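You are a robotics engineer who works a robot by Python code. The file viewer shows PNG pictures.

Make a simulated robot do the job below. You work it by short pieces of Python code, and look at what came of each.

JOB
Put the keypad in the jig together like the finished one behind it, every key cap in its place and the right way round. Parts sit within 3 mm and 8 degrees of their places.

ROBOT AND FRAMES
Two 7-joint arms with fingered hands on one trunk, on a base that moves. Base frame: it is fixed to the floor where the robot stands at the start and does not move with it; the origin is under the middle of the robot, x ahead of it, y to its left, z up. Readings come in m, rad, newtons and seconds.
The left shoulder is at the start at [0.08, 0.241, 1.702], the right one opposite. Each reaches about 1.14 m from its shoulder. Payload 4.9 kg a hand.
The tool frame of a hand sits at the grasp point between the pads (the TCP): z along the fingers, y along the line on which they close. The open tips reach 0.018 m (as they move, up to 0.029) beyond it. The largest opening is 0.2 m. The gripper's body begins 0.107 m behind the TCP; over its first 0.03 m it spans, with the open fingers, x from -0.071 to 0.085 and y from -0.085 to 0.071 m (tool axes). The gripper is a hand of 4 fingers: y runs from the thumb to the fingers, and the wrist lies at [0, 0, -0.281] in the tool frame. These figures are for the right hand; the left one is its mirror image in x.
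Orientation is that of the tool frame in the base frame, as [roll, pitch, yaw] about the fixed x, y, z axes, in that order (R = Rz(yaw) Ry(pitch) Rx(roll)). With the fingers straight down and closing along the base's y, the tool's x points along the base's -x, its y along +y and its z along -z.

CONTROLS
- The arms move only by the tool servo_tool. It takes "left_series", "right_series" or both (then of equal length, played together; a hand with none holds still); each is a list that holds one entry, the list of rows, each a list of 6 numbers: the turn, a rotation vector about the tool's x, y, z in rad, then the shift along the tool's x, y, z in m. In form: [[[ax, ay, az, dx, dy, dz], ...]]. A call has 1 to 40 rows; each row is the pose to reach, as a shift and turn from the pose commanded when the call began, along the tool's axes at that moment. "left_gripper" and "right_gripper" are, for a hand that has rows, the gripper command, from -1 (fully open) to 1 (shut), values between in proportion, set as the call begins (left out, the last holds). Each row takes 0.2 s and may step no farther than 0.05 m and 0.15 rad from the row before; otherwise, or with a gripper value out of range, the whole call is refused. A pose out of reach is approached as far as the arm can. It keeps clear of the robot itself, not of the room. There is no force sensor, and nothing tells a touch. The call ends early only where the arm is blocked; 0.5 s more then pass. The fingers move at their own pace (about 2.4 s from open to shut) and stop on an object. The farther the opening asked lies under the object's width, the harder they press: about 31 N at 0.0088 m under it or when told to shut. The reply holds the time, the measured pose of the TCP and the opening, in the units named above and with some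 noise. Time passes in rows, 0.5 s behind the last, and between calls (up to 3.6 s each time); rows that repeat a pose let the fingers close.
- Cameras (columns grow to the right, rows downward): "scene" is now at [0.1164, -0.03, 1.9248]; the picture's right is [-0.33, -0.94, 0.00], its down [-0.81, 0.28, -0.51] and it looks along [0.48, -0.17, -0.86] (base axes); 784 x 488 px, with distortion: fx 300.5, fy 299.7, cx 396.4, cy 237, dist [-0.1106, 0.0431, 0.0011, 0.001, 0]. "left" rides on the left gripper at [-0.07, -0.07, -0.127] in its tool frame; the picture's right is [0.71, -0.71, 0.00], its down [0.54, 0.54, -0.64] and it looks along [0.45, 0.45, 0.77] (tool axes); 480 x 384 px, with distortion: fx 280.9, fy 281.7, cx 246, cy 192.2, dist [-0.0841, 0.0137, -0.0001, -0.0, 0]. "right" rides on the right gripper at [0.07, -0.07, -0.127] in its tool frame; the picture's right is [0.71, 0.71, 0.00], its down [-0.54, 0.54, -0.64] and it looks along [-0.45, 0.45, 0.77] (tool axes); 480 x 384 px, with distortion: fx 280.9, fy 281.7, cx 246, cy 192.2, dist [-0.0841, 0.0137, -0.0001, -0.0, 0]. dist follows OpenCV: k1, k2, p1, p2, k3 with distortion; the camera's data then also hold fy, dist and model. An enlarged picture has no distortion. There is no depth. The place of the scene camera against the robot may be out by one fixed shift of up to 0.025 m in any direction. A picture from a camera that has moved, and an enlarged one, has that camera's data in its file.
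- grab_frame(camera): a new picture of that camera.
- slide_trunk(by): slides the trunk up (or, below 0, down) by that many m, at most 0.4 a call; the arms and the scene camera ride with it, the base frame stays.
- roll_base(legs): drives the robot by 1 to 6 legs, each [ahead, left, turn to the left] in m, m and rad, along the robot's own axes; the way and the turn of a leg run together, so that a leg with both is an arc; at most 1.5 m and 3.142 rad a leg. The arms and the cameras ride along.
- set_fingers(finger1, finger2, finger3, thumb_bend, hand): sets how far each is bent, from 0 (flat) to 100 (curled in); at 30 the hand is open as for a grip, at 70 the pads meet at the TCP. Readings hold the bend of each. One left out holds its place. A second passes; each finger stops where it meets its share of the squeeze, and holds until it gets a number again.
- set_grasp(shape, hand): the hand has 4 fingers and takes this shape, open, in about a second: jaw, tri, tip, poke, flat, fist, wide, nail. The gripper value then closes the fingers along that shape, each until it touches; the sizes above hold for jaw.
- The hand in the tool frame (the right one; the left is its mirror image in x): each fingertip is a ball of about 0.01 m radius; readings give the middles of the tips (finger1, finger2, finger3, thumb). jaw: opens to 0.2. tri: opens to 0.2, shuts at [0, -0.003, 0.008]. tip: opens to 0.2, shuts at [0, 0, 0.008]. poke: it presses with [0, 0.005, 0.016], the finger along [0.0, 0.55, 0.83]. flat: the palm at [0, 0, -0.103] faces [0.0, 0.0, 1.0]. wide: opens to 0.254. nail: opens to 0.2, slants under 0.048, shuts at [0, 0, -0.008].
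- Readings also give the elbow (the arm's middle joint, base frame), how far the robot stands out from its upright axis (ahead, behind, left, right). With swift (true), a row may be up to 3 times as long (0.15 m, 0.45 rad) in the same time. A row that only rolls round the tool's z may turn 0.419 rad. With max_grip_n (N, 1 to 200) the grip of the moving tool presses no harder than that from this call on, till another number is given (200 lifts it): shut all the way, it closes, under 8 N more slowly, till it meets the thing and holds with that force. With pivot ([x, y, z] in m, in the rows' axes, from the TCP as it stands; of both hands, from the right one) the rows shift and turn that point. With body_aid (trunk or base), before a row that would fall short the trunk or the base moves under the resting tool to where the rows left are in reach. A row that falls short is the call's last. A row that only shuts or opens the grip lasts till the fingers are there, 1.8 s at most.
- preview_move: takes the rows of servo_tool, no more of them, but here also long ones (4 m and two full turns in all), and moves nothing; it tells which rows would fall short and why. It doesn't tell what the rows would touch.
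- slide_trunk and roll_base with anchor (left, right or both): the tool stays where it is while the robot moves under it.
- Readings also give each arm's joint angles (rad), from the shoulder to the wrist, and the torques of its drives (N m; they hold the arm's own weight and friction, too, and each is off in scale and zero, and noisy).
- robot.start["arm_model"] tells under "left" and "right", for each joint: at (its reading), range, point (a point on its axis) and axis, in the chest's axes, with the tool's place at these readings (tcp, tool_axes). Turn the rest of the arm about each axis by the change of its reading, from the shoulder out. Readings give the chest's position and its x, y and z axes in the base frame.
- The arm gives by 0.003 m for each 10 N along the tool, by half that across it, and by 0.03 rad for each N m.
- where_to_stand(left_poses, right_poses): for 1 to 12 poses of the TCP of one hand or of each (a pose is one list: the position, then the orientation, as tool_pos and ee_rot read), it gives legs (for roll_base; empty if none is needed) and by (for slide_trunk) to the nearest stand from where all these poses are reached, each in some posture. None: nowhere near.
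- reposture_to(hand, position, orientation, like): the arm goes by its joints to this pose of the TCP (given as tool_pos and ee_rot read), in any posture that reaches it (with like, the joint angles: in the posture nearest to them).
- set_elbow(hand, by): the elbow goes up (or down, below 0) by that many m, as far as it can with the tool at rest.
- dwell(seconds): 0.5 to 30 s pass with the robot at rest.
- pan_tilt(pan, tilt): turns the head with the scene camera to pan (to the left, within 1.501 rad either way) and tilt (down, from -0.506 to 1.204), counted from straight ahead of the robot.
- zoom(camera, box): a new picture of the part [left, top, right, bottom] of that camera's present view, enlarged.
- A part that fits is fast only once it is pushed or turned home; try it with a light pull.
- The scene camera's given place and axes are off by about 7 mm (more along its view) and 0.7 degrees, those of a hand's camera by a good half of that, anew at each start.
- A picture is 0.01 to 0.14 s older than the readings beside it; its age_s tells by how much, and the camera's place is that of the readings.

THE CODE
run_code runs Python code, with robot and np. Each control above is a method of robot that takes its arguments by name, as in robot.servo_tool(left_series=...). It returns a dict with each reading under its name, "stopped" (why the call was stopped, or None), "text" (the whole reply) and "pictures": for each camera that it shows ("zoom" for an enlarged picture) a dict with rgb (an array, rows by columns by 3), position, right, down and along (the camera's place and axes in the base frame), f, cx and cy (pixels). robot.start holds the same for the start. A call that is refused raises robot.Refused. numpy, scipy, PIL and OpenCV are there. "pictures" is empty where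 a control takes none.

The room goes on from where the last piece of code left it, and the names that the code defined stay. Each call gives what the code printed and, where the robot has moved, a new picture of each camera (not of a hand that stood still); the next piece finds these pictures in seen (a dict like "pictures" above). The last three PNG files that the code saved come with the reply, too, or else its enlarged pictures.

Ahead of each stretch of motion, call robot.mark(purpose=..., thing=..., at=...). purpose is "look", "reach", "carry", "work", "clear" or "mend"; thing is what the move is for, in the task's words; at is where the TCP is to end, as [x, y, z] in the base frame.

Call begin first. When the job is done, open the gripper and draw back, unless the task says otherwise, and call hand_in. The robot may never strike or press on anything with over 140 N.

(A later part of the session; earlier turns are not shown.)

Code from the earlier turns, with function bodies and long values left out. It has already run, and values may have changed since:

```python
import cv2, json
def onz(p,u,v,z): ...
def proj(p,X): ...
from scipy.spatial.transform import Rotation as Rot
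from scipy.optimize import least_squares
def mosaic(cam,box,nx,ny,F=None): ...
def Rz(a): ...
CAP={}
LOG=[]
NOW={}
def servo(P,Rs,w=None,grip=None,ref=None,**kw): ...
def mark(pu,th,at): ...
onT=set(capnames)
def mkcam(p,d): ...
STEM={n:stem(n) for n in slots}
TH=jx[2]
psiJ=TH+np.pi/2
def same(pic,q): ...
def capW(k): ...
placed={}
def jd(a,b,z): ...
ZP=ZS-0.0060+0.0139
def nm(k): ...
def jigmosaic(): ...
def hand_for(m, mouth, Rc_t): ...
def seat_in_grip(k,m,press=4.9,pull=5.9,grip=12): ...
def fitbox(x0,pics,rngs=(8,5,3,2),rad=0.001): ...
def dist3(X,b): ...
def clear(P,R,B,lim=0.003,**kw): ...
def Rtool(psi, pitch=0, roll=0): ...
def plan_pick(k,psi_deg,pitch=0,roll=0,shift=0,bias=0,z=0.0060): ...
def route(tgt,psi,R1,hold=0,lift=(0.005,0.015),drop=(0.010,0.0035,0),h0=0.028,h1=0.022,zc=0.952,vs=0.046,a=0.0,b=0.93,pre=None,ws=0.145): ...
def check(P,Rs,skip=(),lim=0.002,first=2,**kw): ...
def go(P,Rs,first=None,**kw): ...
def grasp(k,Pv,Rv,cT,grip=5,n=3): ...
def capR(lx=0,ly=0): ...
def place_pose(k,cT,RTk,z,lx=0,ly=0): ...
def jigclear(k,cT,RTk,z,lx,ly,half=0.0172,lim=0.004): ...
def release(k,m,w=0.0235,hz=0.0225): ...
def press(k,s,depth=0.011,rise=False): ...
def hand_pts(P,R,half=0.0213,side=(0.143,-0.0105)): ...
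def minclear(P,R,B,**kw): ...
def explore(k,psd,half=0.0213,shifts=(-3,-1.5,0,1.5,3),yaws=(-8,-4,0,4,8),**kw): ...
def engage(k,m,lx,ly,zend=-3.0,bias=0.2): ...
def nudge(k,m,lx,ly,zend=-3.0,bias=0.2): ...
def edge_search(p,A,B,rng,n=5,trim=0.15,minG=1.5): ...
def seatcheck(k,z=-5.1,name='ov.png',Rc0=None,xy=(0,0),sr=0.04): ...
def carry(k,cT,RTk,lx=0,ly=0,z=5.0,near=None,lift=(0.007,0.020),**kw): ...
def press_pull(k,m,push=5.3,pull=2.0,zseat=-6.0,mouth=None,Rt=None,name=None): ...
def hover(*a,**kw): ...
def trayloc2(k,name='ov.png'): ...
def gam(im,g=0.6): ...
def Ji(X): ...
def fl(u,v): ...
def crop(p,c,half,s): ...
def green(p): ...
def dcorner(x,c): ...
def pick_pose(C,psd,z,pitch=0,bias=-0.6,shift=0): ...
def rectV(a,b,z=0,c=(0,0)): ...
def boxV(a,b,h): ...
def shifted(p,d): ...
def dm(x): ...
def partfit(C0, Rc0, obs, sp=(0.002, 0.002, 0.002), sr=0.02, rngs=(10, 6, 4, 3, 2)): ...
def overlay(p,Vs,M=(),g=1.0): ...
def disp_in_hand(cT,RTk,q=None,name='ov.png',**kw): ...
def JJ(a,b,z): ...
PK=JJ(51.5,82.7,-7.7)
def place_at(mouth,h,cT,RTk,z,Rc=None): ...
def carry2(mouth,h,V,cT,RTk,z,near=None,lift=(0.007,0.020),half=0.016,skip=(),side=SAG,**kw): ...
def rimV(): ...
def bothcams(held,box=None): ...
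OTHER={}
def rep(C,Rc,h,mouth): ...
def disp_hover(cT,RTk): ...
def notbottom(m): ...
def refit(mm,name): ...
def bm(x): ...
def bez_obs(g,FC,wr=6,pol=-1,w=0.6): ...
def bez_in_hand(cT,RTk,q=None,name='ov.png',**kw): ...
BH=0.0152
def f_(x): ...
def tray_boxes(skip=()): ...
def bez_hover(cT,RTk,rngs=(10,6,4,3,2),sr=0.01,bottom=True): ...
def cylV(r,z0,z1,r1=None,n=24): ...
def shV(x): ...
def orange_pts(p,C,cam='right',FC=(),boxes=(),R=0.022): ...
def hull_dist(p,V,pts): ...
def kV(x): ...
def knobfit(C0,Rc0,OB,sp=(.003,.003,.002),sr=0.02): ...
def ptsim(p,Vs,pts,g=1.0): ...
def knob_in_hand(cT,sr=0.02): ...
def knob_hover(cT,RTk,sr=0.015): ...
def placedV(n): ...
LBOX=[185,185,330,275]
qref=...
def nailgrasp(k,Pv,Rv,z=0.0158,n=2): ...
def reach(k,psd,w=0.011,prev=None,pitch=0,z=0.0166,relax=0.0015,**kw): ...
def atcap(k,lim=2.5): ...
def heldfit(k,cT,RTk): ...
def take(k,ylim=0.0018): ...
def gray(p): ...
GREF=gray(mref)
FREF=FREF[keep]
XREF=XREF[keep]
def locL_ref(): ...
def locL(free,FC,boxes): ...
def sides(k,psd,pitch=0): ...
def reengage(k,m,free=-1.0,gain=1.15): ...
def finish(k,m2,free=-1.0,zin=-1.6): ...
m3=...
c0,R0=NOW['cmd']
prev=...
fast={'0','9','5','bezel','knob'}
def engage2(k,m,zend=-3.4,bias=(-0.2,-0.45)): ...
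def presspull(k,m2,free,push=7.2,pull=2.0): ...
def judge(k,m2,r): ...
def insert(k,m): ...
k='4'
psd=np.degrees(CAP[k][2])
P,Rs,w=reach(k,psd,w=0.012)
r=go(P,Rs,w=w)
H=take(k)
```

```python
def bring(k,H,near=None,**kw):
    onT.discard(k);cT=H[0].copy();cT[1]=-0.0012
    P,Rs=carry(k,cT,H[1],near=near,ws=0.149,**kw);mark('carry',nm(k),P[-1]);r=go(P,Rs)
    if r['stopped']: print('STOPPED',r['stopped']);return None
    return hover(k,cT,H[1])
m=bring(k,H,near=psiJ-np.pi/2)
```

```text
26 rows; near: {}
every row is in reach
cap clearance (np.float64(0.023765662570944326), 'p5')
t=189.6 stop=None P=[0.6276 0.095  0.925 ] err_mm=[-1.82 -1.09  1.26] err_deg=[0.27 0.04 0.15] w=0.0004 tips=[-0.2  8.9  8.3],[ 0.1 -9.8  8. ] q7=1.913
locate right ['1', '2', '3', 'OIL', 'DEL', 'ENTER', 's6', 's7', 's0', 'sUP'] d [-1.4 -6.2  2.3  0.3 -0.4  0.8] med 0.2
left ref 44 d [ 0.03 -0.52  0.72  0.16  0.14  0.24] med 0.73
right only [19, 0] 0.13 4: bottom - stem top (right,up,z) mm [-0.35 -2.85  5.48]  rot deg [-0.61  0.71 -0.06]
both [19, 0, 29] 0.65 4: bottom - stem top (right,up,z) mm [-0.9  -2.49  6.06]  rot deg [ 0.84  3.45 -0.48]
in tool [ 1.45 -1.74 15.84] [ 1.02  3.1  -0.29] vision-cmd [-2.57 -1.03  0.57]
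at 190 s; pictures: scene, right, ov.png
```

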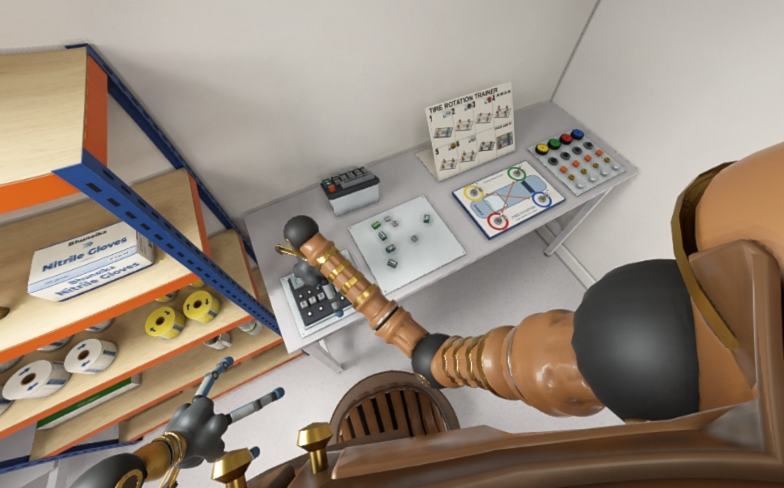

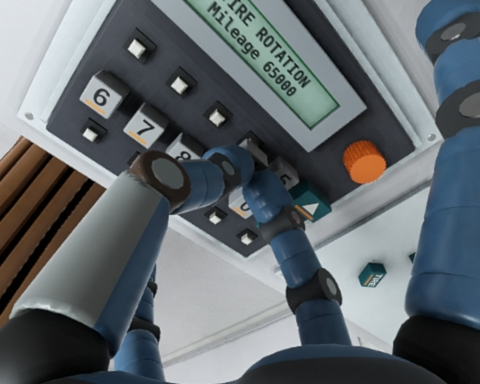

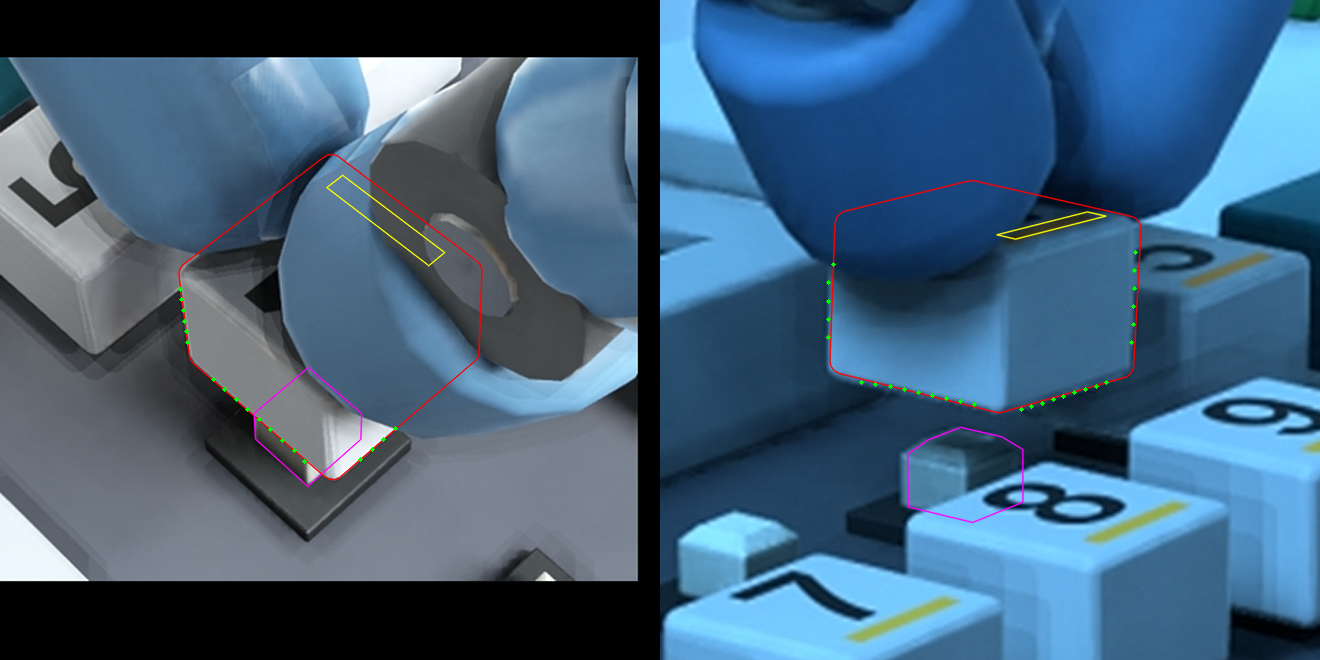

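```python
mk2=np.zeros(GREF.shape,np.uint8)
zones=[(placedV(n),ZP) for n in('6','7','8','9','0','DN')]+[(OTHER['bezel'],PK[2]+BH)]
F2=[];X2=[]
for V,zt in zones:
    mk2[:]=0;top=V[4:].copy();cv2.fillConvexPoly(mk2,cv2.convexHull(proj(qref,top).astype(np.int32)),255);mk2=cv2.dilate(mk2,np.ones((3,3)))
    f=cv2.goodFeaturesToTrack(GREF,8 if zt==ZP else 16,0.05,7,mask=mk2,blockSize=5)
    F2+=list(f);X2+=[onz(qref,u,v,zt) for u,v in f[:,0]]
FR=np.vstack([FREF,np.array(F2)]);XR=np.vstack([XREF,X2]);print(len(FR))
def locL_ref():
    p=mosaic('left',LBOX,3,2);g=gray(p);f2,st,err=cv2.calcOpticalFlowPyrLK(GREF,g,FR,None,winSize=(17,17),maxLevel=1)
    ncc=np.array([np.corrcoef(cv2.getRectSubPix(GREF,(15,15),tuple(map(float,a[0]))).ravel(),cv2.getRectSubPix(g,(15,15),tuple(map(float,b[0]))).ravel()+np.random.rand(225)*1e-3)[0,1] for a,b in zip(FR,f2)])
    ok=(st[:,0]>0)&(ncc>0.88);q0=same(p,qref);X=XR[ok];uv=f2[ok,0];d=np.zeros(6)
    for sg in(2,0.7,0.3):
        s=least_squares(lambda d:np.r_[(proj(mkcam(q0,d),X)-uv).ravel()/sg,d[:3]/0.004,d[3:]/0.0006],d,loss='cauchy',x_scale='jac');d=s.x
    print('left ref',ok.sum(),'d',(s.x*1000).round(2),'med',(np.median(np.abs(s.fun[:-6]))*0.3).round(2));return mkcam(q0,s.x)
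m=hover(k,np.array([0.0014,-0.0012,0.0164]),H[1])
```

```text
103
locate right ['1', '2', '3', 'OIL', 'DEL', 'ENTER', 's6', 's7', 's0', 'sUP'] d [-1.3 -6.1  2.3  0.3 -0.3  0.8] med 0.21
left ref 98 d [ 0.41 -0.59  0.27 -0.43  0.25 -0.32] med 0.07
right only [19, 0] 0.13 4: bottom - stem top (right,up,z) mm [-0.35 -2.85  5.49]  rot deg [-0.6   0.7  -0.06]
both [19, 0, 24] 0.12 4: bottom - stem top (right,up,z) mm [-0.52 -2.79  5.61]  rot deg [-0.29  2.1  -0.37]
in tool [ 1.43 -1.69 16.28] [-0.12  1.74 -0.19] vision-cmd [-2.58 -1.03  0.57]
at 190 s; pictures: ov.png
```

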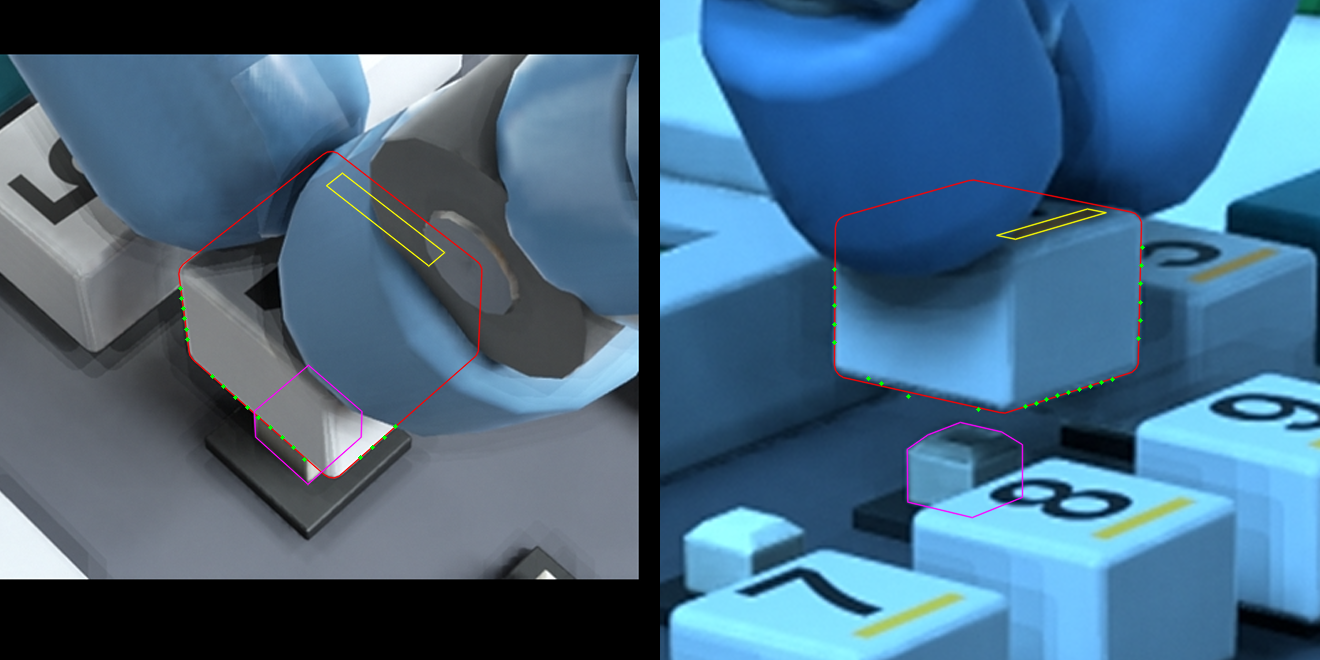

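```python
m=insert(k,m)
```

```text
t=190.9 stop=None P=[0.6309 0.0964 0.9156] err_mm=[-0.52 -0.82  0.98] err_deg=[ 0.02 -0.04 -0.  ] w=0.0004 tips=[-0.2  8.9  8.3],[ 0.1 -9.8  8. ] q7=1.918
locate right ['1', '2', '3', 'OIL', 'DEL', 'ENTER', 'sDN', 's6', 's7', 's0'] d [-1.4 -4.7  0.1 -0.2 -0.4  1.9] med 0.22
left ref 95 d [ 0.47 -0.61  0.1  -0.31  0.15 -0.43] med 0.09
right only [18, 0] 0.04 4: bottom - stem top (right,up,z) mm [ 0.19  0.17 -4.66]  rot deg [-0.03 -0.26 -0.07]
both [18, 0, 15] 0.26 4: bottom - stem top (right,up,z) mm [-0.08  0.31 -4.4 ]  rot deg [ 0.63  1.51 -0.56]
in tool [ 1.4  -1.52 16.02] [ 0.61  1.76 -0.55] vision-cmd [-1.91 -1.18 -0.59]
t=192.7 stop=None P=[0.63   0.0957 0.9138] err_mm=[-1.47 -1.58 -0.27] err_deg=[-0.08  0.06  0.04] w=0.0004 tips=[-0.2  8.9  8.3],[ 0.1 -9.5  6.9] q7=1.92
locate right ['1', '2', '3', 'OIL', 'DEL', 'ENTER', 'sDN', 's6', 's7', 's0'] d [-0.8 -5.7  0.9  0.  -1.   0.9] med 0.22
left ref 95 d [ 0.65 -0.61 -0.16 -0.02  0.04 -0.29] med 0.08
right only [18, 0] 0.15 4: bottom - stem top (right,up,z) mm [-0.15  0.   -5.9 ]  rot deg [ 0.29  1.36 -0.51]
both [18, 0, 14] 0.13 4: bottom - stem top (right,up,z) mm [-0.12 -0.04 -5.91]  rot deg [-0.06  1.1  -0.47]
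in tool [ 1.46 -1.52 15.97] [-0.6  -0.37  0.11] vision-cmd [-2.14 -1.07 -1.54]
elbow torque 14.6
4 HOME, holds
at 193 s; pictures: scene, right, ov2.png, ov3.png
```

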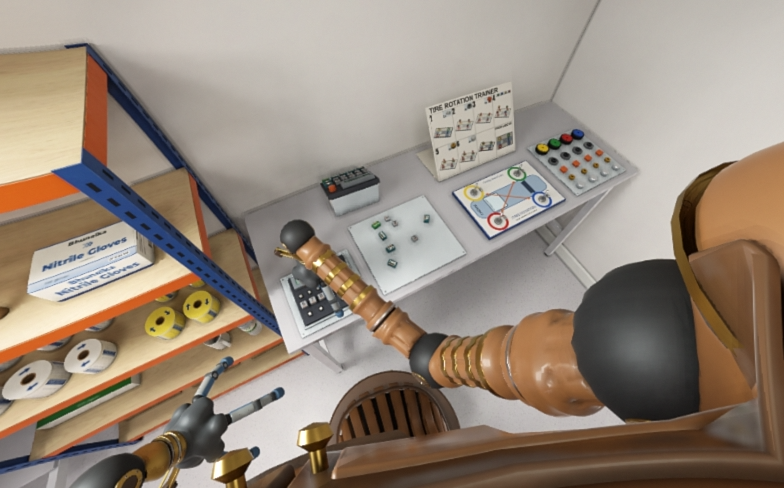

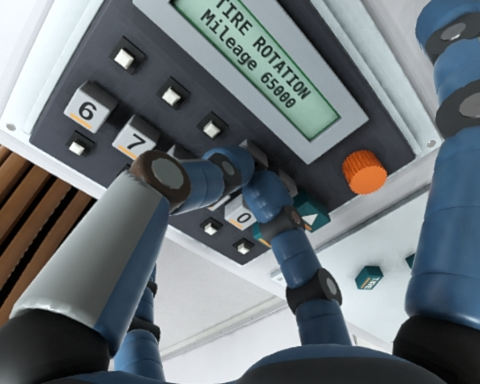

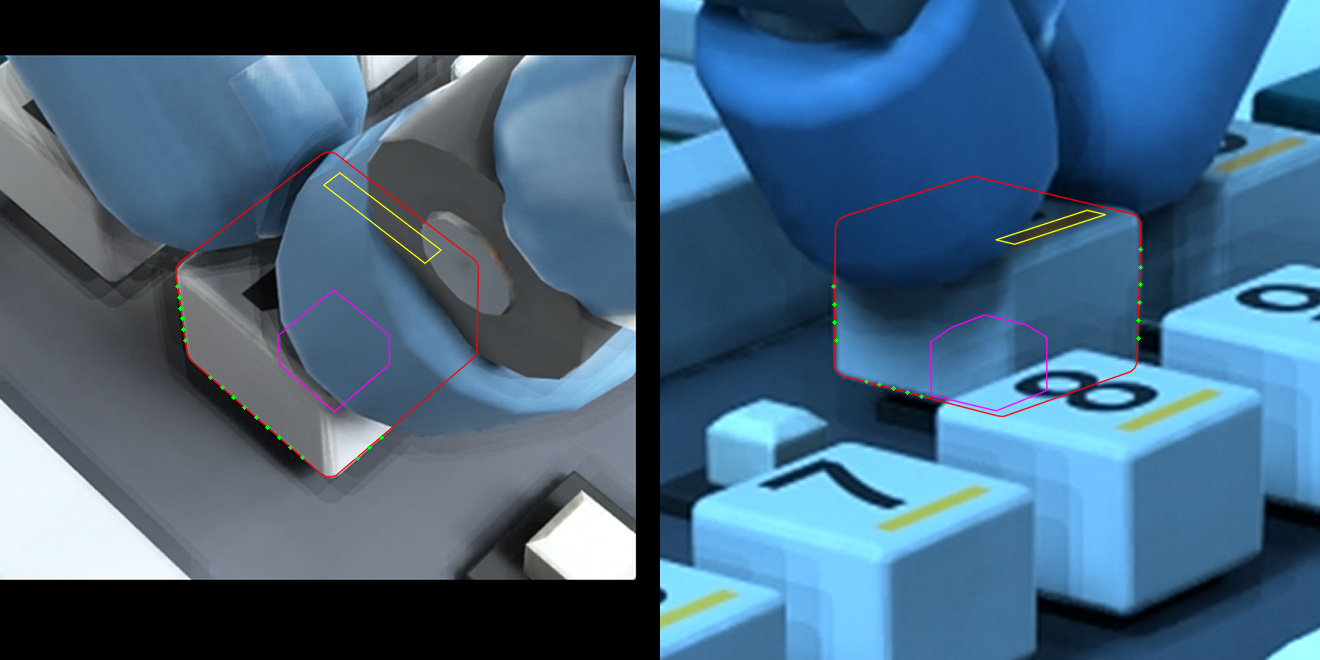

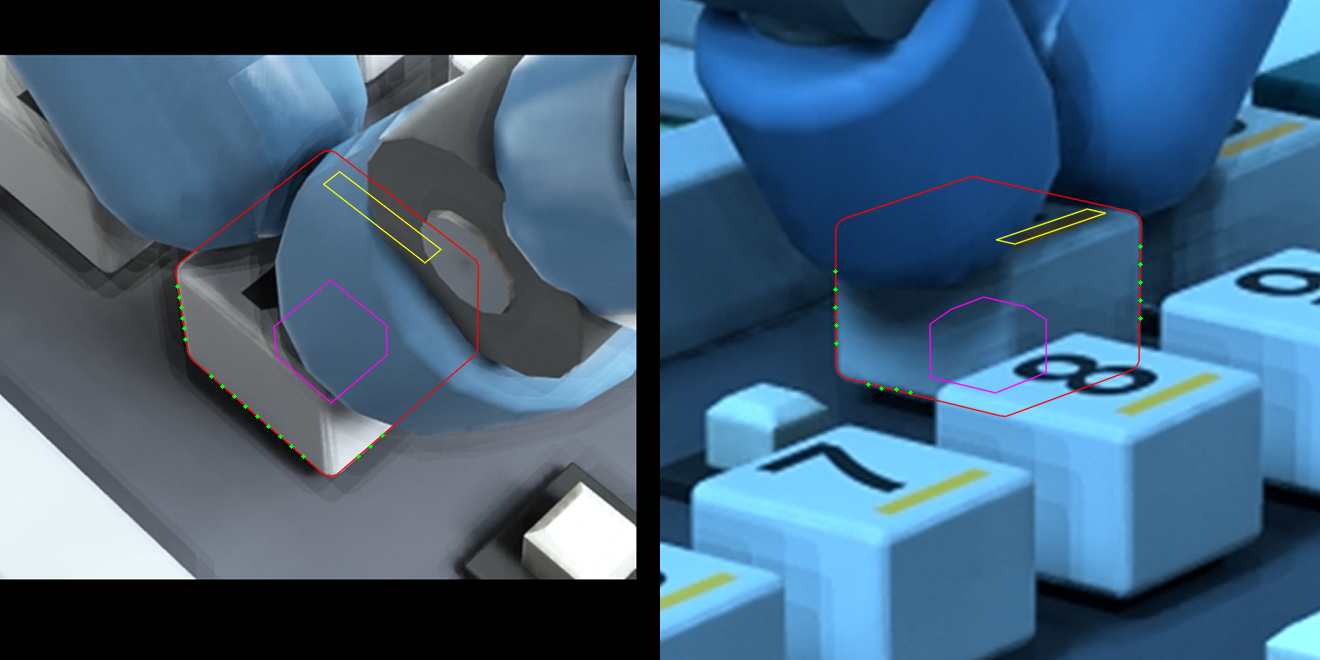

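```python
reach.__defaults__=(0.012,None,0,0.0161,0.0015)
k='3';psd=np.degrees(CAP[k][2]);sd=sides(k,psd);print(psd,sd,sides(k,psd+90))
assert not sd
P,Rs,w=reach(k,psd); mark('reach',nm(k),P[-1]); r=go(P,Rs,w=w)
H=take(k)
```

```text
-74.36392492588466 [] ['f1-DEL:0.5']
16 rows; near: {}
every row is in reach
t=196.4 stop=None P=[ 0.7178 -0.2418  0.8883] err_mm=[ 0.16 -1.32 -0.1 ] err_deg=[ 0.22  0.03 -0.02] w=0.0113 tips=[ 0.3 15.9  7.6],[  0.3 -15.9   8.1] q7=1.101
seen ['DEL', '2', 'TIRE', 'OIL'] off [] rms 0.14 vision-cmd [-0.46 -1.88 -0.27]
[30, 9] 0.24 cap vs map [-0.03 -0.3   0.  ] [ 0.6  0.3 -0.1] in tool [-0.52 -1.18 16.04]
t=197.5 stop=None P=[ 0.7173 -0.2423  0.8895] err_mm=[-0.33 -1.88  1.24] err_deg=[ 0.24 -0.06 -0.  ] w=0.0 tips=[ 0.2 10.6  8.4],[-0.3 -7.9  7.8] q7=1.101
[[0.1373, -0.0002, -0.0056], [0.0002, 0.0106, 0.0084], [-0.1374, 0.0006, -0.0069], [-0.0003, -0.0079, 0.0078]]
[17, 0] 0.04 held [-0.23 -0.93 16.3 ] [-0.6  0.3 -0. ]
at 198 s; pictures: scene, right, ov2.png, ov.png, ov3.png
```

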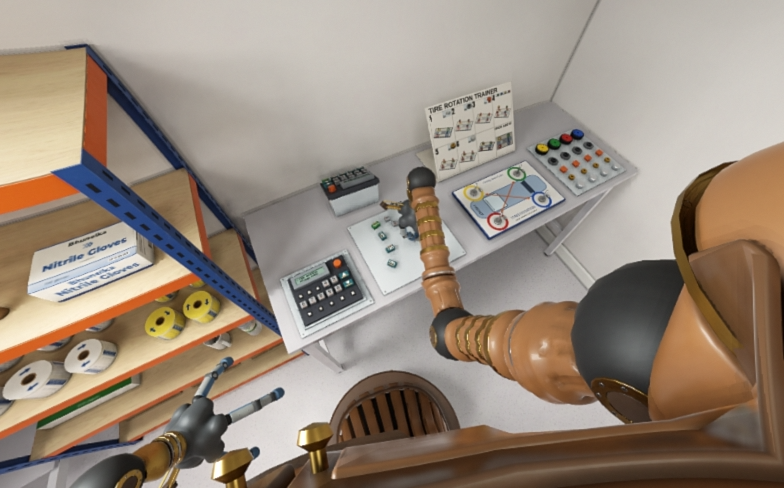

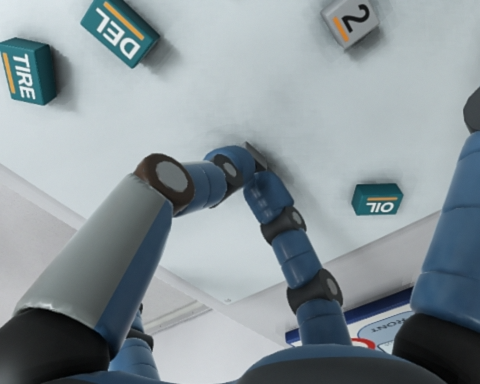

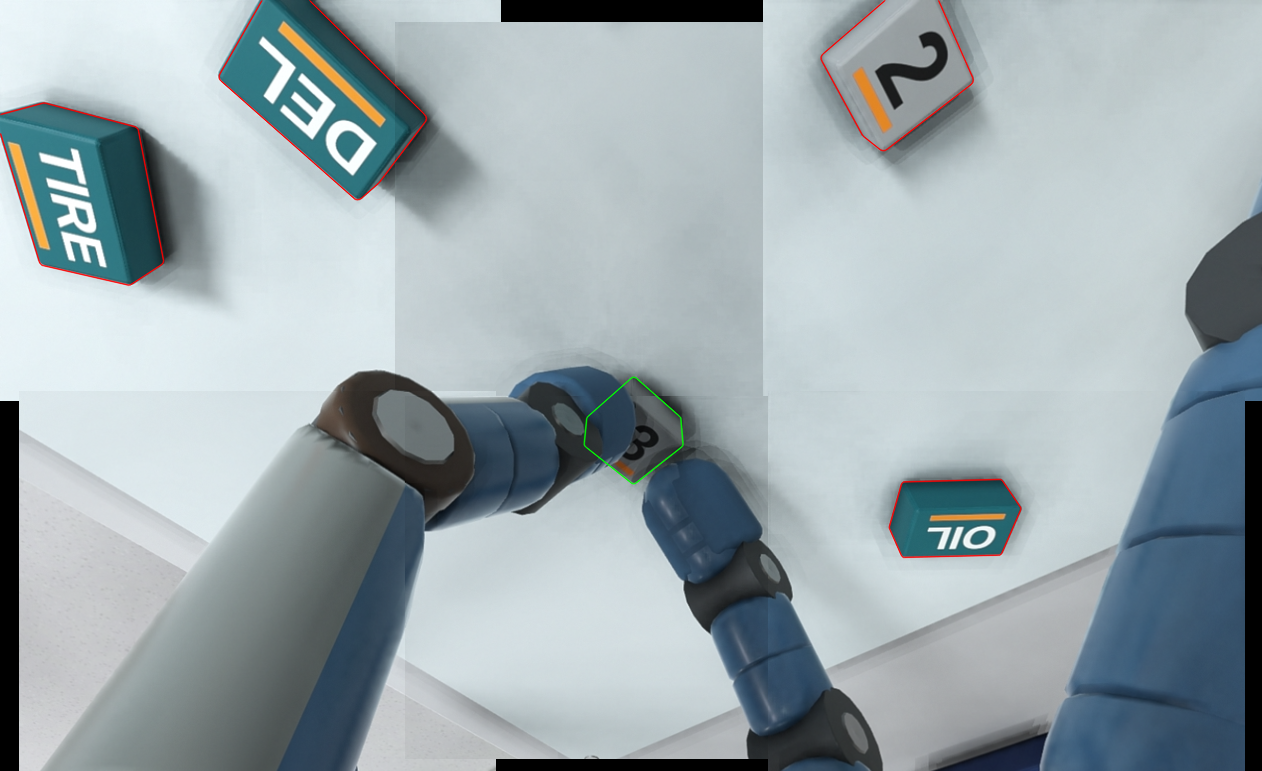

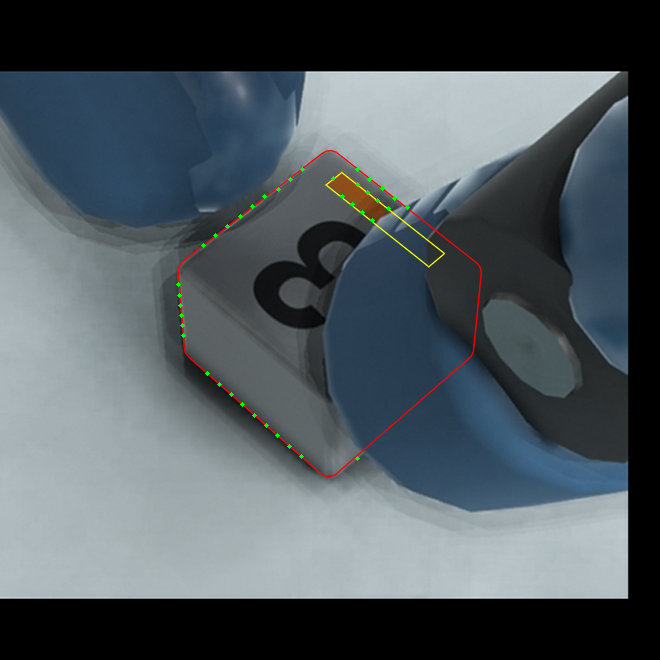

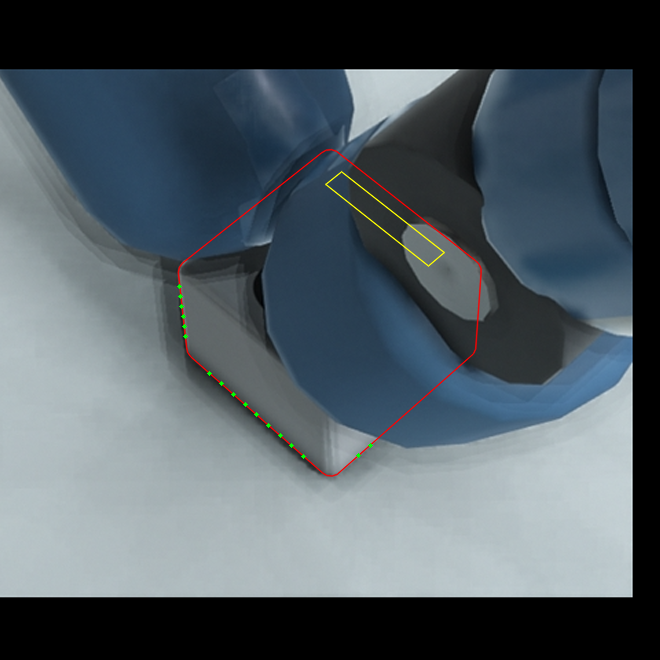

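```python
m=bring(k,H,near=psiJ-np.pi/2)
```

```text
15 rows; near: {}
every row is in reach
cap clearance (np.float64(0.028477769949797005), 'p4')
t=200.8 stop=None P=[0.6273 0.1258 0.9234] err_mm=[ 1.31  0.47 -0.27] err_deg=[ 0.01 -0.06  0.28] w=0.0003 tips=[-0.8 11.4  8.4],[-0.2 -6.1  5.7] q7=1.946
locate right ['1', '2', 'OIL', 'SERV', 'DEL', 'ENTER', 's6', 's0', 's9', 'sUP'] d [-1.8 -7.   1.1  0.1  1.1  1. ] med 0.18
left ref 90 d [ 0.65 -0.38  0.15 -0.52  0.32 -0.31] med 0.09
right only [18, 0] 0.12 3: bottom - stem top (right,up,z) mm [ 0.77 -0.75  4.86]  rot deg [-1.62  7.38  0.92]
both [18, 0, 28] 0.31 3: bottom - stem top (right,up,z) mm [ 0.55 -0.66  4.78]  rot deg [-0.23 10.19  0.62]
in tool [-0.19  1.61 16.54] [-0.03 10.08  0.66] vision-cmd [-0.53 -0.35 -0.21]
at 201 s; pictures: scene, right, ov.png
```

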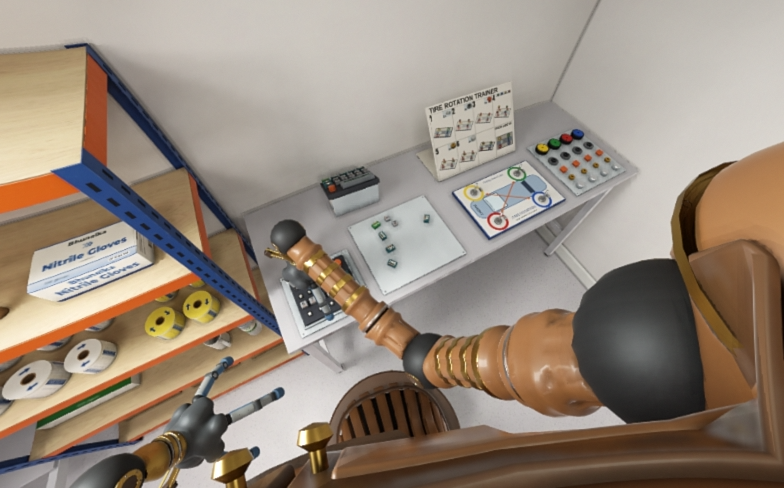

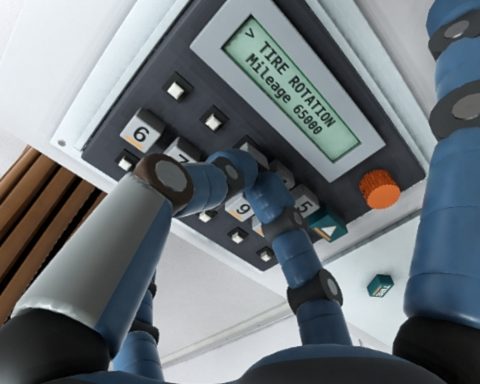

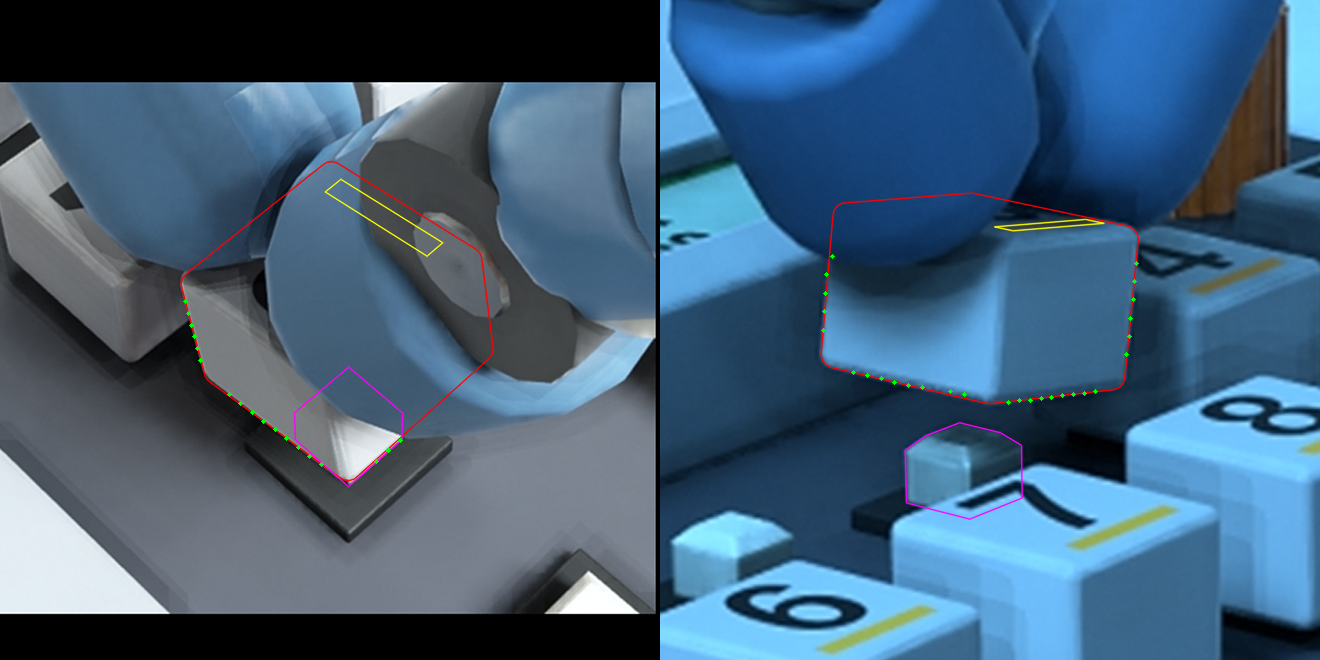

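```python
def align(k,m,z=3.5,grip=None):
    c0,R0=NOW['cmd'];n=int(np.ceil(np.linalg.norm(m['rv'])/6));PR=[]
    for i in range(1,n+1):
        f=i/n;Rt=Rz(TH)@Rot.from_rotvec(np.radians(m['rv'])*(1-f)).as_matrix()
        PR.append(hand_for(m,STEM[k]+jd(*(m['e'][:2]*(1-f)+np.array([-0.1,-0.3])*f),m['e'][2]*(1-f)+z*f),Rt))
    mark('carry',nm(k),PR[-1][0]);r=servo([a for a,b in PR],[b for a,b in PR],ref=NOW['cmd'],**({} if grip is None else dict(w=0.0,grip=grip)))
    return hover(k,m['capT'],m['RT'])
m=align(k,m,grip=16)
```

```text
t=201.6 stop=None P=[0.6247 0.1321 0.9223] err_mm=[-0.53  0.81  0.31] err_deg=[-0.11 -0.03 -0.1 ] w=0.0 tips=[-0.8 11.4  8.4],[-0.7 -6.7  7.3] q7=2.014
locate right ['1', '2', 'OIL', 'SERV', 'DEL', 'ENTER', 's6', 's9', 'sUP'] d [ 2.6 -8.3 -0.4  1.4 -0.2  2. ] med 0.13
left ref 87 d [ 0.17 -0.6  -0.12  0.34 -0.63 -0.81] med 0.08
right only [18, 0] 0.18 3: bottom - stem top (right,up,z) mm [-0.4  -0.61  2.14]  rot deg [-0.06 -0.24 -0.97]
both [18, 0, 25] 0.39 3: bottom - stem top (right,up,z) mm [-0.46 -0.54  2.39]  rot deg [-0.   -0.17 -1.04]
in tool [-0.09  1.53 16.23] [-0.09 -0.31 -0.7 ] vision-cmd [-0.9  -0.18 -1.5 ]
at 202 s; pictures: scene, right, ov.png
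```

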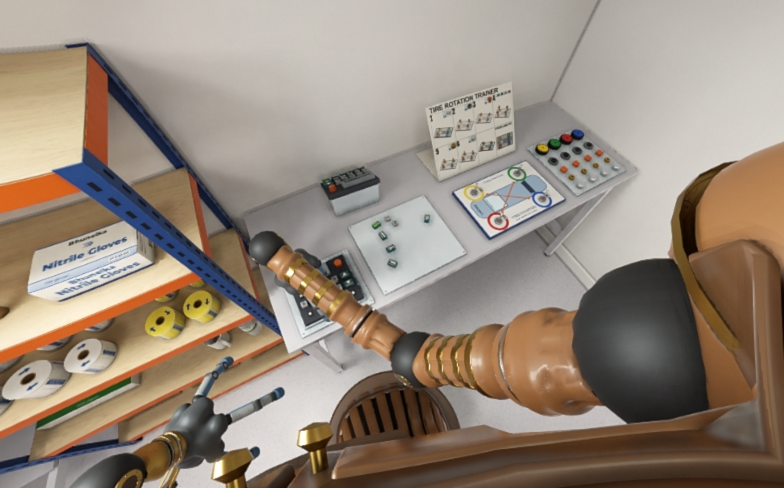

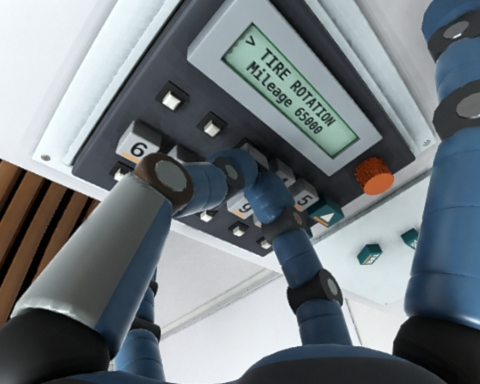

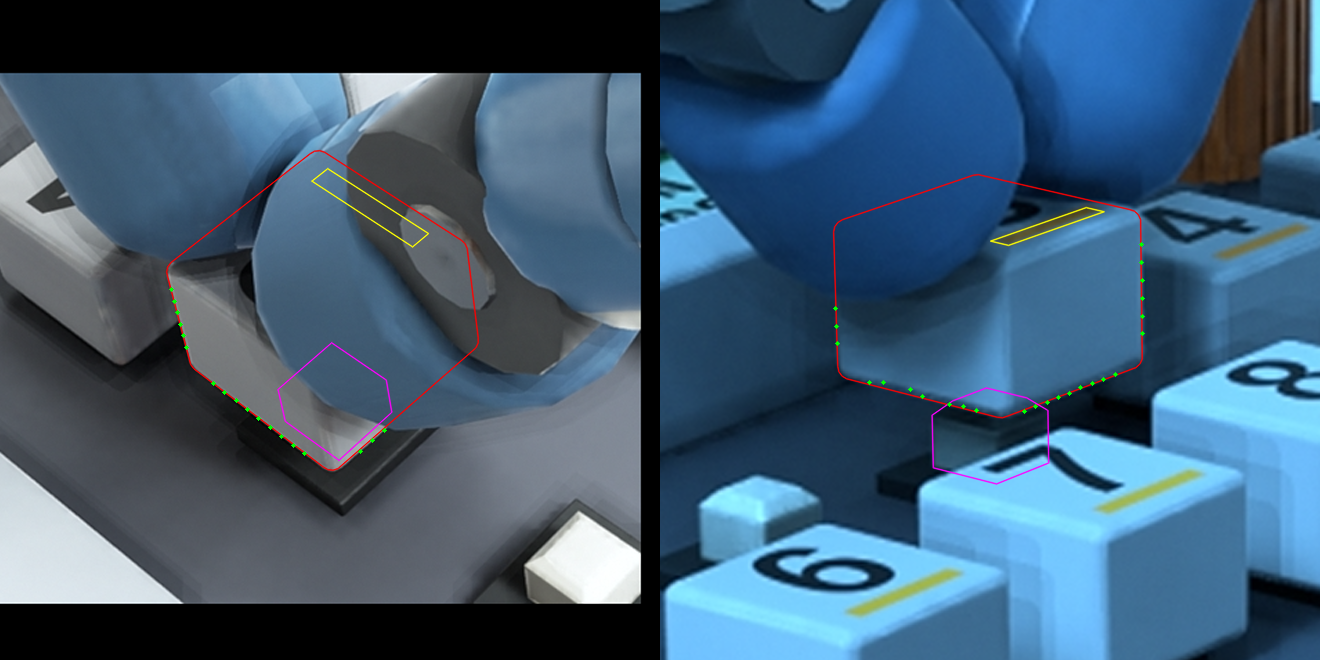

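```python
m=insert(k,m)
```

```text
t=202.7 stop=None P=[0.6262 0.1295 0.9179] err_mm=[ 0.88 -1.54  1.82] err_deg=[ 0.24 -0.22 -0.05] w=0.0 tips=[-0.4 10.6  9.2],[-0.7 -6.7  7.3] q7=1.998
locate right ['1', '2', 'OIL', 'SERV', 'DEL', 'ENTER', 's6', 's0', 's9', 'sUP'] d [-2.9 -7.3  1.  -0.5  0.   0.9] med 0.17
left ref 83 d [ 0.37 -0.52  0.11 -0.37 -0.01 -0.65] med 0.09
right only [18, 0] 0.12 3: bottom - stem top (right,up,z) mm [ 0.49 -0.61 -0.62]  rot deg [ 0.08 -2.3  -0.19]
both [18, 0, 20] 0.38 3: bottom - stem top (right,up,z) mm [ 0.55 -0.68 -0.8 ]  rot deg [ 0.32 -1.08 -0.55]
in tool [-0.06  0.81 16.28] [ 0.22 -1.1  -0.55] vision-cmd [-1.06 -1.41  1.37]
t=203.7 stop=None P=[0.6261 0.131  0.9171] err_mm=[ 0.15 -0.8   0.5 ] err_deg=[ 0.08 -0.15 -0.17] w=0.0 tips=[-0.4 10.6  9.2],[-0.7 -6.7  7.3] q7=2.0
locate right ['1', '2', 'OIL', 'SERV', 'DEL', 'ENTER', 's6', 's0', 's9', 'sUP'] d [-1.1 -5.9 -0.3  0.2  1.   1.1] med 0.15
left ref 83 d [ 0.37 -0.53  0.12 -0.36  0.08 -0.49] med 0.08
right only [18, 0] 0.21 3: bottom - stem top (right,up,z) mm [ 0.05 -0.25 -1.1 ]  rot deg [ 0.17 -1.57 -0.5 ]
both [18, 0, 20] 0.3 3: bottom - stem top (right,up,z) mm [ 0.15 -0.25 -1.06]  rot deg [ 0.45 -1.26 -0.79]
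in tool [-0.06  0.78 16.17] [ 0.16 -0.1  -0.24] vision-cmd [-1.38 -1.69  0.54]
NOT ENTERED
at 204 s; pictures: scene, right, ov2.png
```

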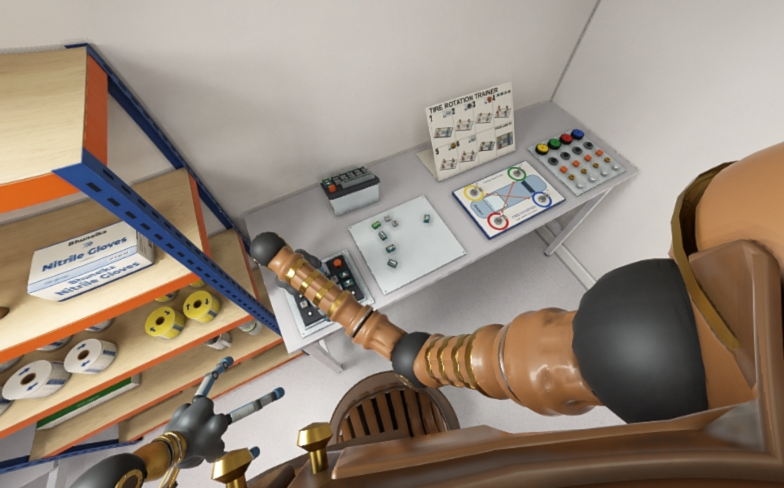

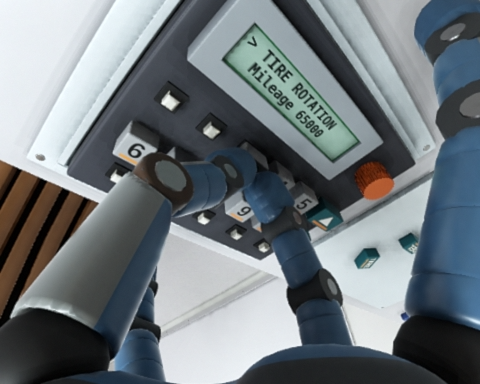

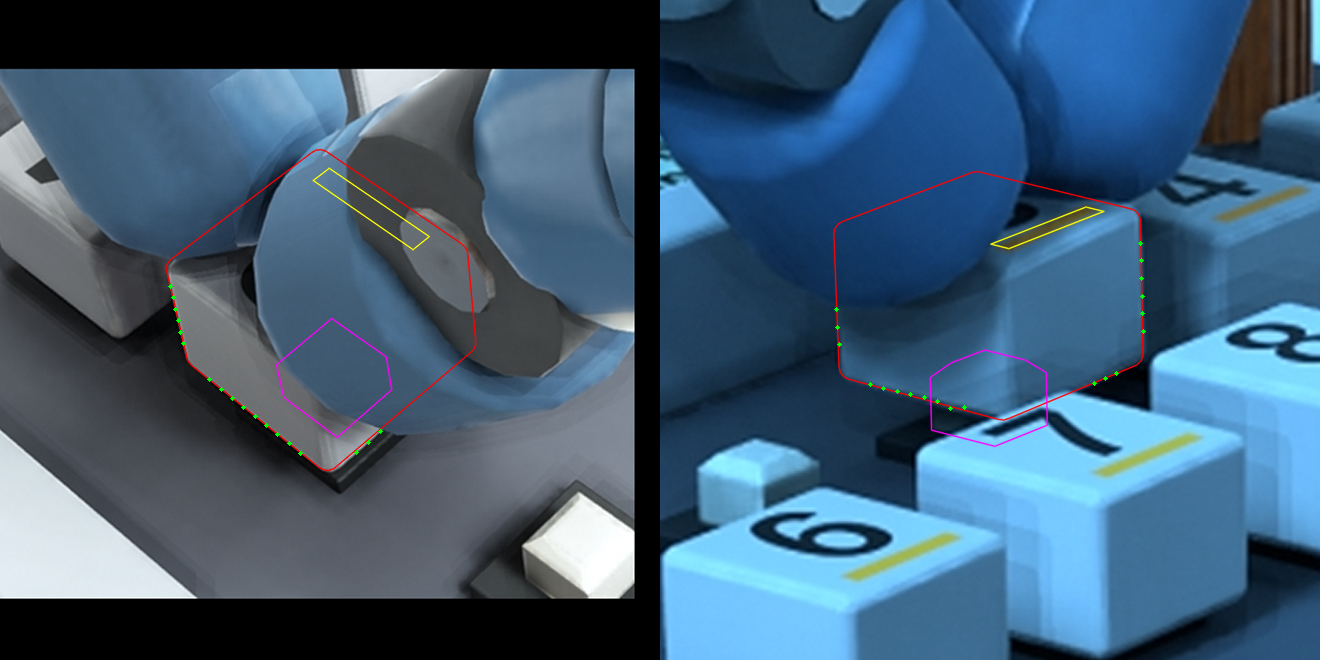

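```python
def presspull(k,m2,free,push=7.2,pull=2.0,lat=(0,0)):
    c0,R0=NOW['cmd'];defl=np.clip((m2['Pv']-c0)[2]*1000-free,-1,4);z0=m2['e'][2];seat=-6.0-z0+defl
    zs=[min(seat-1.0,-1.5)*0.6,seat-push*0.5,seat-push,seat-push,seat-push,seat-push*0.4,seat+pull]
    if np.any(lat): zs=[0.2]+zs
    P=[c0+jd(*lat,z) for z in zs]
    mark('work',nm(k),P[-1]);r=servo(P,[R0]*len(P),ref=NOW['cmd']);return judge(k,m2,r)
m=presspull(k,m,-0.8,lat=(-0.15,0.4))
```

```text
t=205.8 stop=None P=[0.6262 0.1308 0.9142] err_mm=[-0.14 -1.17 -0.79] err_deg=[ 0.29 -0.18 -0.22] w=0.0 tips=[-0.8 12.5  9. ],[-0.7 -6.7  7.3] q7=2.0
locate right ['1', '2', 'OIL', 'SERV', 'DEL', 'ENTER', 's6', 's0', 's9', 'sUP'] d [-2.6 -4.7 -1.1  0.3  0.2  0.7] med 0.17
left ref 82 d [ 0.54 -0.18 -0.34 -0.18  0.05 -0.53] med 0.08
right only [18, 0] 0.09 3: bottom - stem top (right,up,z) mm [ 0.32  0.28 -4.  ]  rot deg [-0.41 -1.04 -0.16]
both [18, 0, 13] 0.18 3: bottom - stem top (right,up,z) mm [ 0.28  0.28 -3.97]  rot deg [-0.28 -0.4  -0.22]
in tool [-0.07  1.27 16.17] [-0.74  0.74  0.55] vision-cmd [-1.08 -1.67 -0.84]
elbow torque 12.74
3 ROSE
at 206 s; pictures: scene, ov3.png
```

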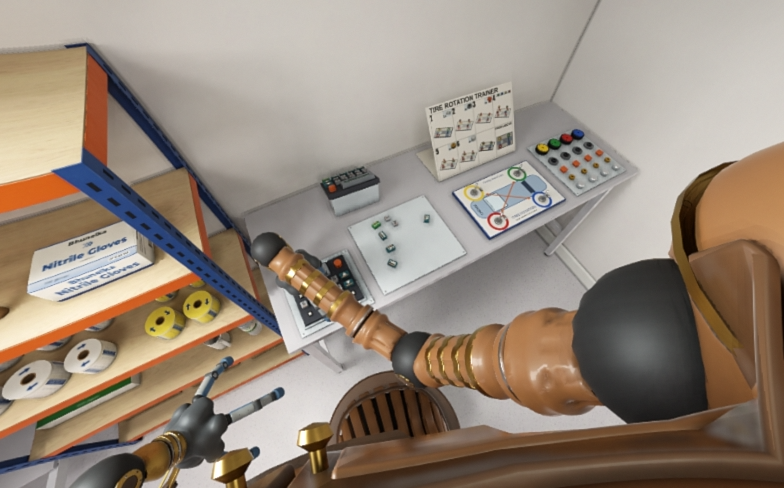

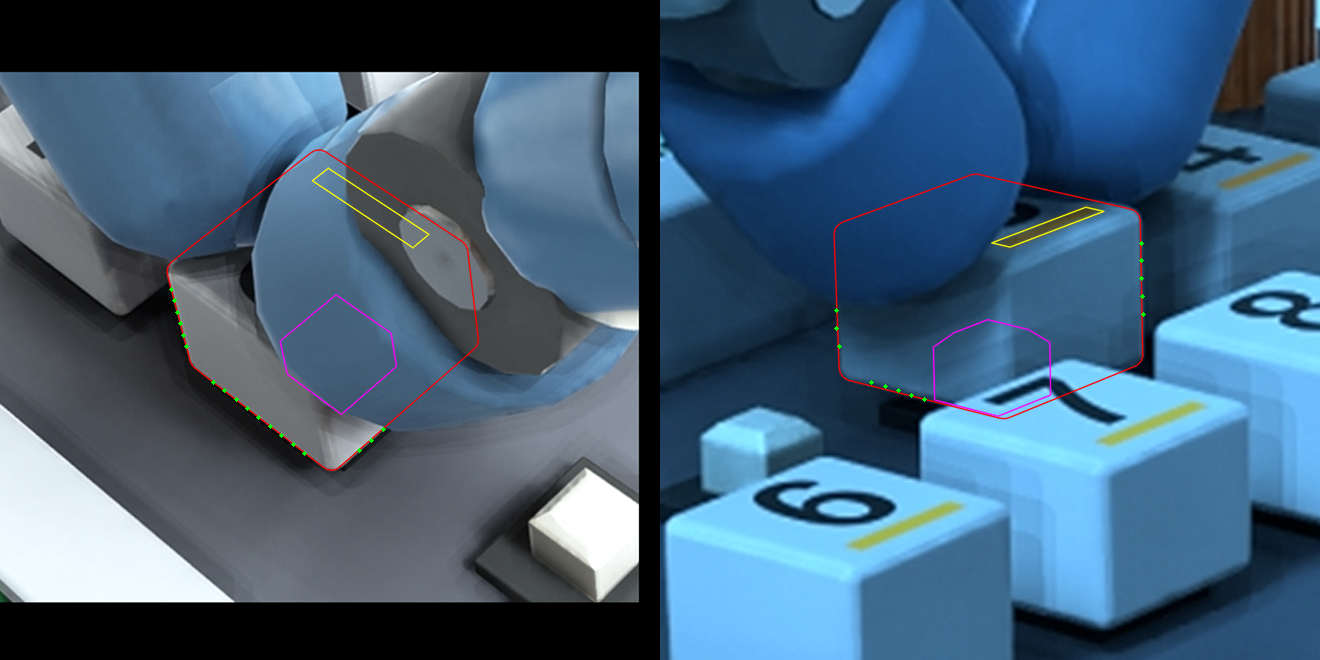

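```python
def redo(k,m):
    c0,R0=NOW['cmd'];z0=m['e'][2];l=-m['e'][:2]*0.7
    P=[c0+jd(*l,z-z0) for z in(0,4.0,4.0,1.2,-1.2,-3.8)]
    mark('work',nm(k),P[-1]);r=servo(P,[R0]*len(P),ref=NOW['cmd']);return hover(k,m['capT'],m['RT'],name='ov2.png')
def press_only(k,m2,free,push=7.4,lat=(0,0)):
    c0,R0=NOW['cmd'];defl=np.clip((m2['Pv']-c0)[2]*1000-free,-1,4);seat=-6.0-m2['e'][2]+defl
    P=[c0+jd(*lat,z) for z in(min(seat-1.0,-1.5)*0.6,seat-push*0.55,seat-push,seat-push)]
    mark('work',nm(k),P[-1]);r=servo(P,[R0]*len(P),ref=NOW['cmd']);print('elbow torque',r['right_joint torques'][3]);return hover(k,m2['capT'],m2['RT'],name='ov3.png')
def pull_only(k,m3,free,pull=1.6):
    c0,R0=NOW['cmd'];d=(m3['Pv']-c0)[2]*1000-free;P=[c0+[0,0,z/1000] for z in(d*0.55,d-0.2,d+pull)]
    mark('work',nm(k),P[-1]);r=servo(P,[R0]*len(P),ref=NOW['cmd']);return judge(k,m3,r)
m2=redo(k,m)
if m2['e'][2]<-1.7: m3=press_only(k,m2,-0.8)
```

```text
t=207.2 stop=None P=[0.6259 0.1324 0.9171] err_mm=[-0.19  0.25  1.96] err_deg=[ 0.03 -0.23 -0.2 ] w=0.0 tips=[-0.8 12.5  9. ],[-0.3 -6.5  4.8] q7=2.004
locate right ['1', '2', 'OIL', 'SERV', 'DEL', 'ENTER', 's6', 's0', 's9', 'sUP'] d [-1.3 -6.  -1.4  0.4  0.9  1.3] med 0.15
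left ref 83 d [ 0.5  -0.22 -0.06 -0.59  0.16 -0.6 ] med 0.09
right only [18, 0] 0.1 3: bottom - stem top (right,up,z) mm [-0.72 -0.31 -1.11]  rot deg [-0.31 -0.73 -0.3 ]
both [18, 0, 20] 0.42 3: bottom - stem top (right,up,z) mm [-0.86 -0.31 -1.01]  rot deg [-0.46  1.38 -0.89]
in tool [ 0.    1.65 16.11] [-0.19  1.95 -0.65] vision-cmd [-1.65 -0.84  1.81]
at 207 s; pictures: scene, ov2.png
```

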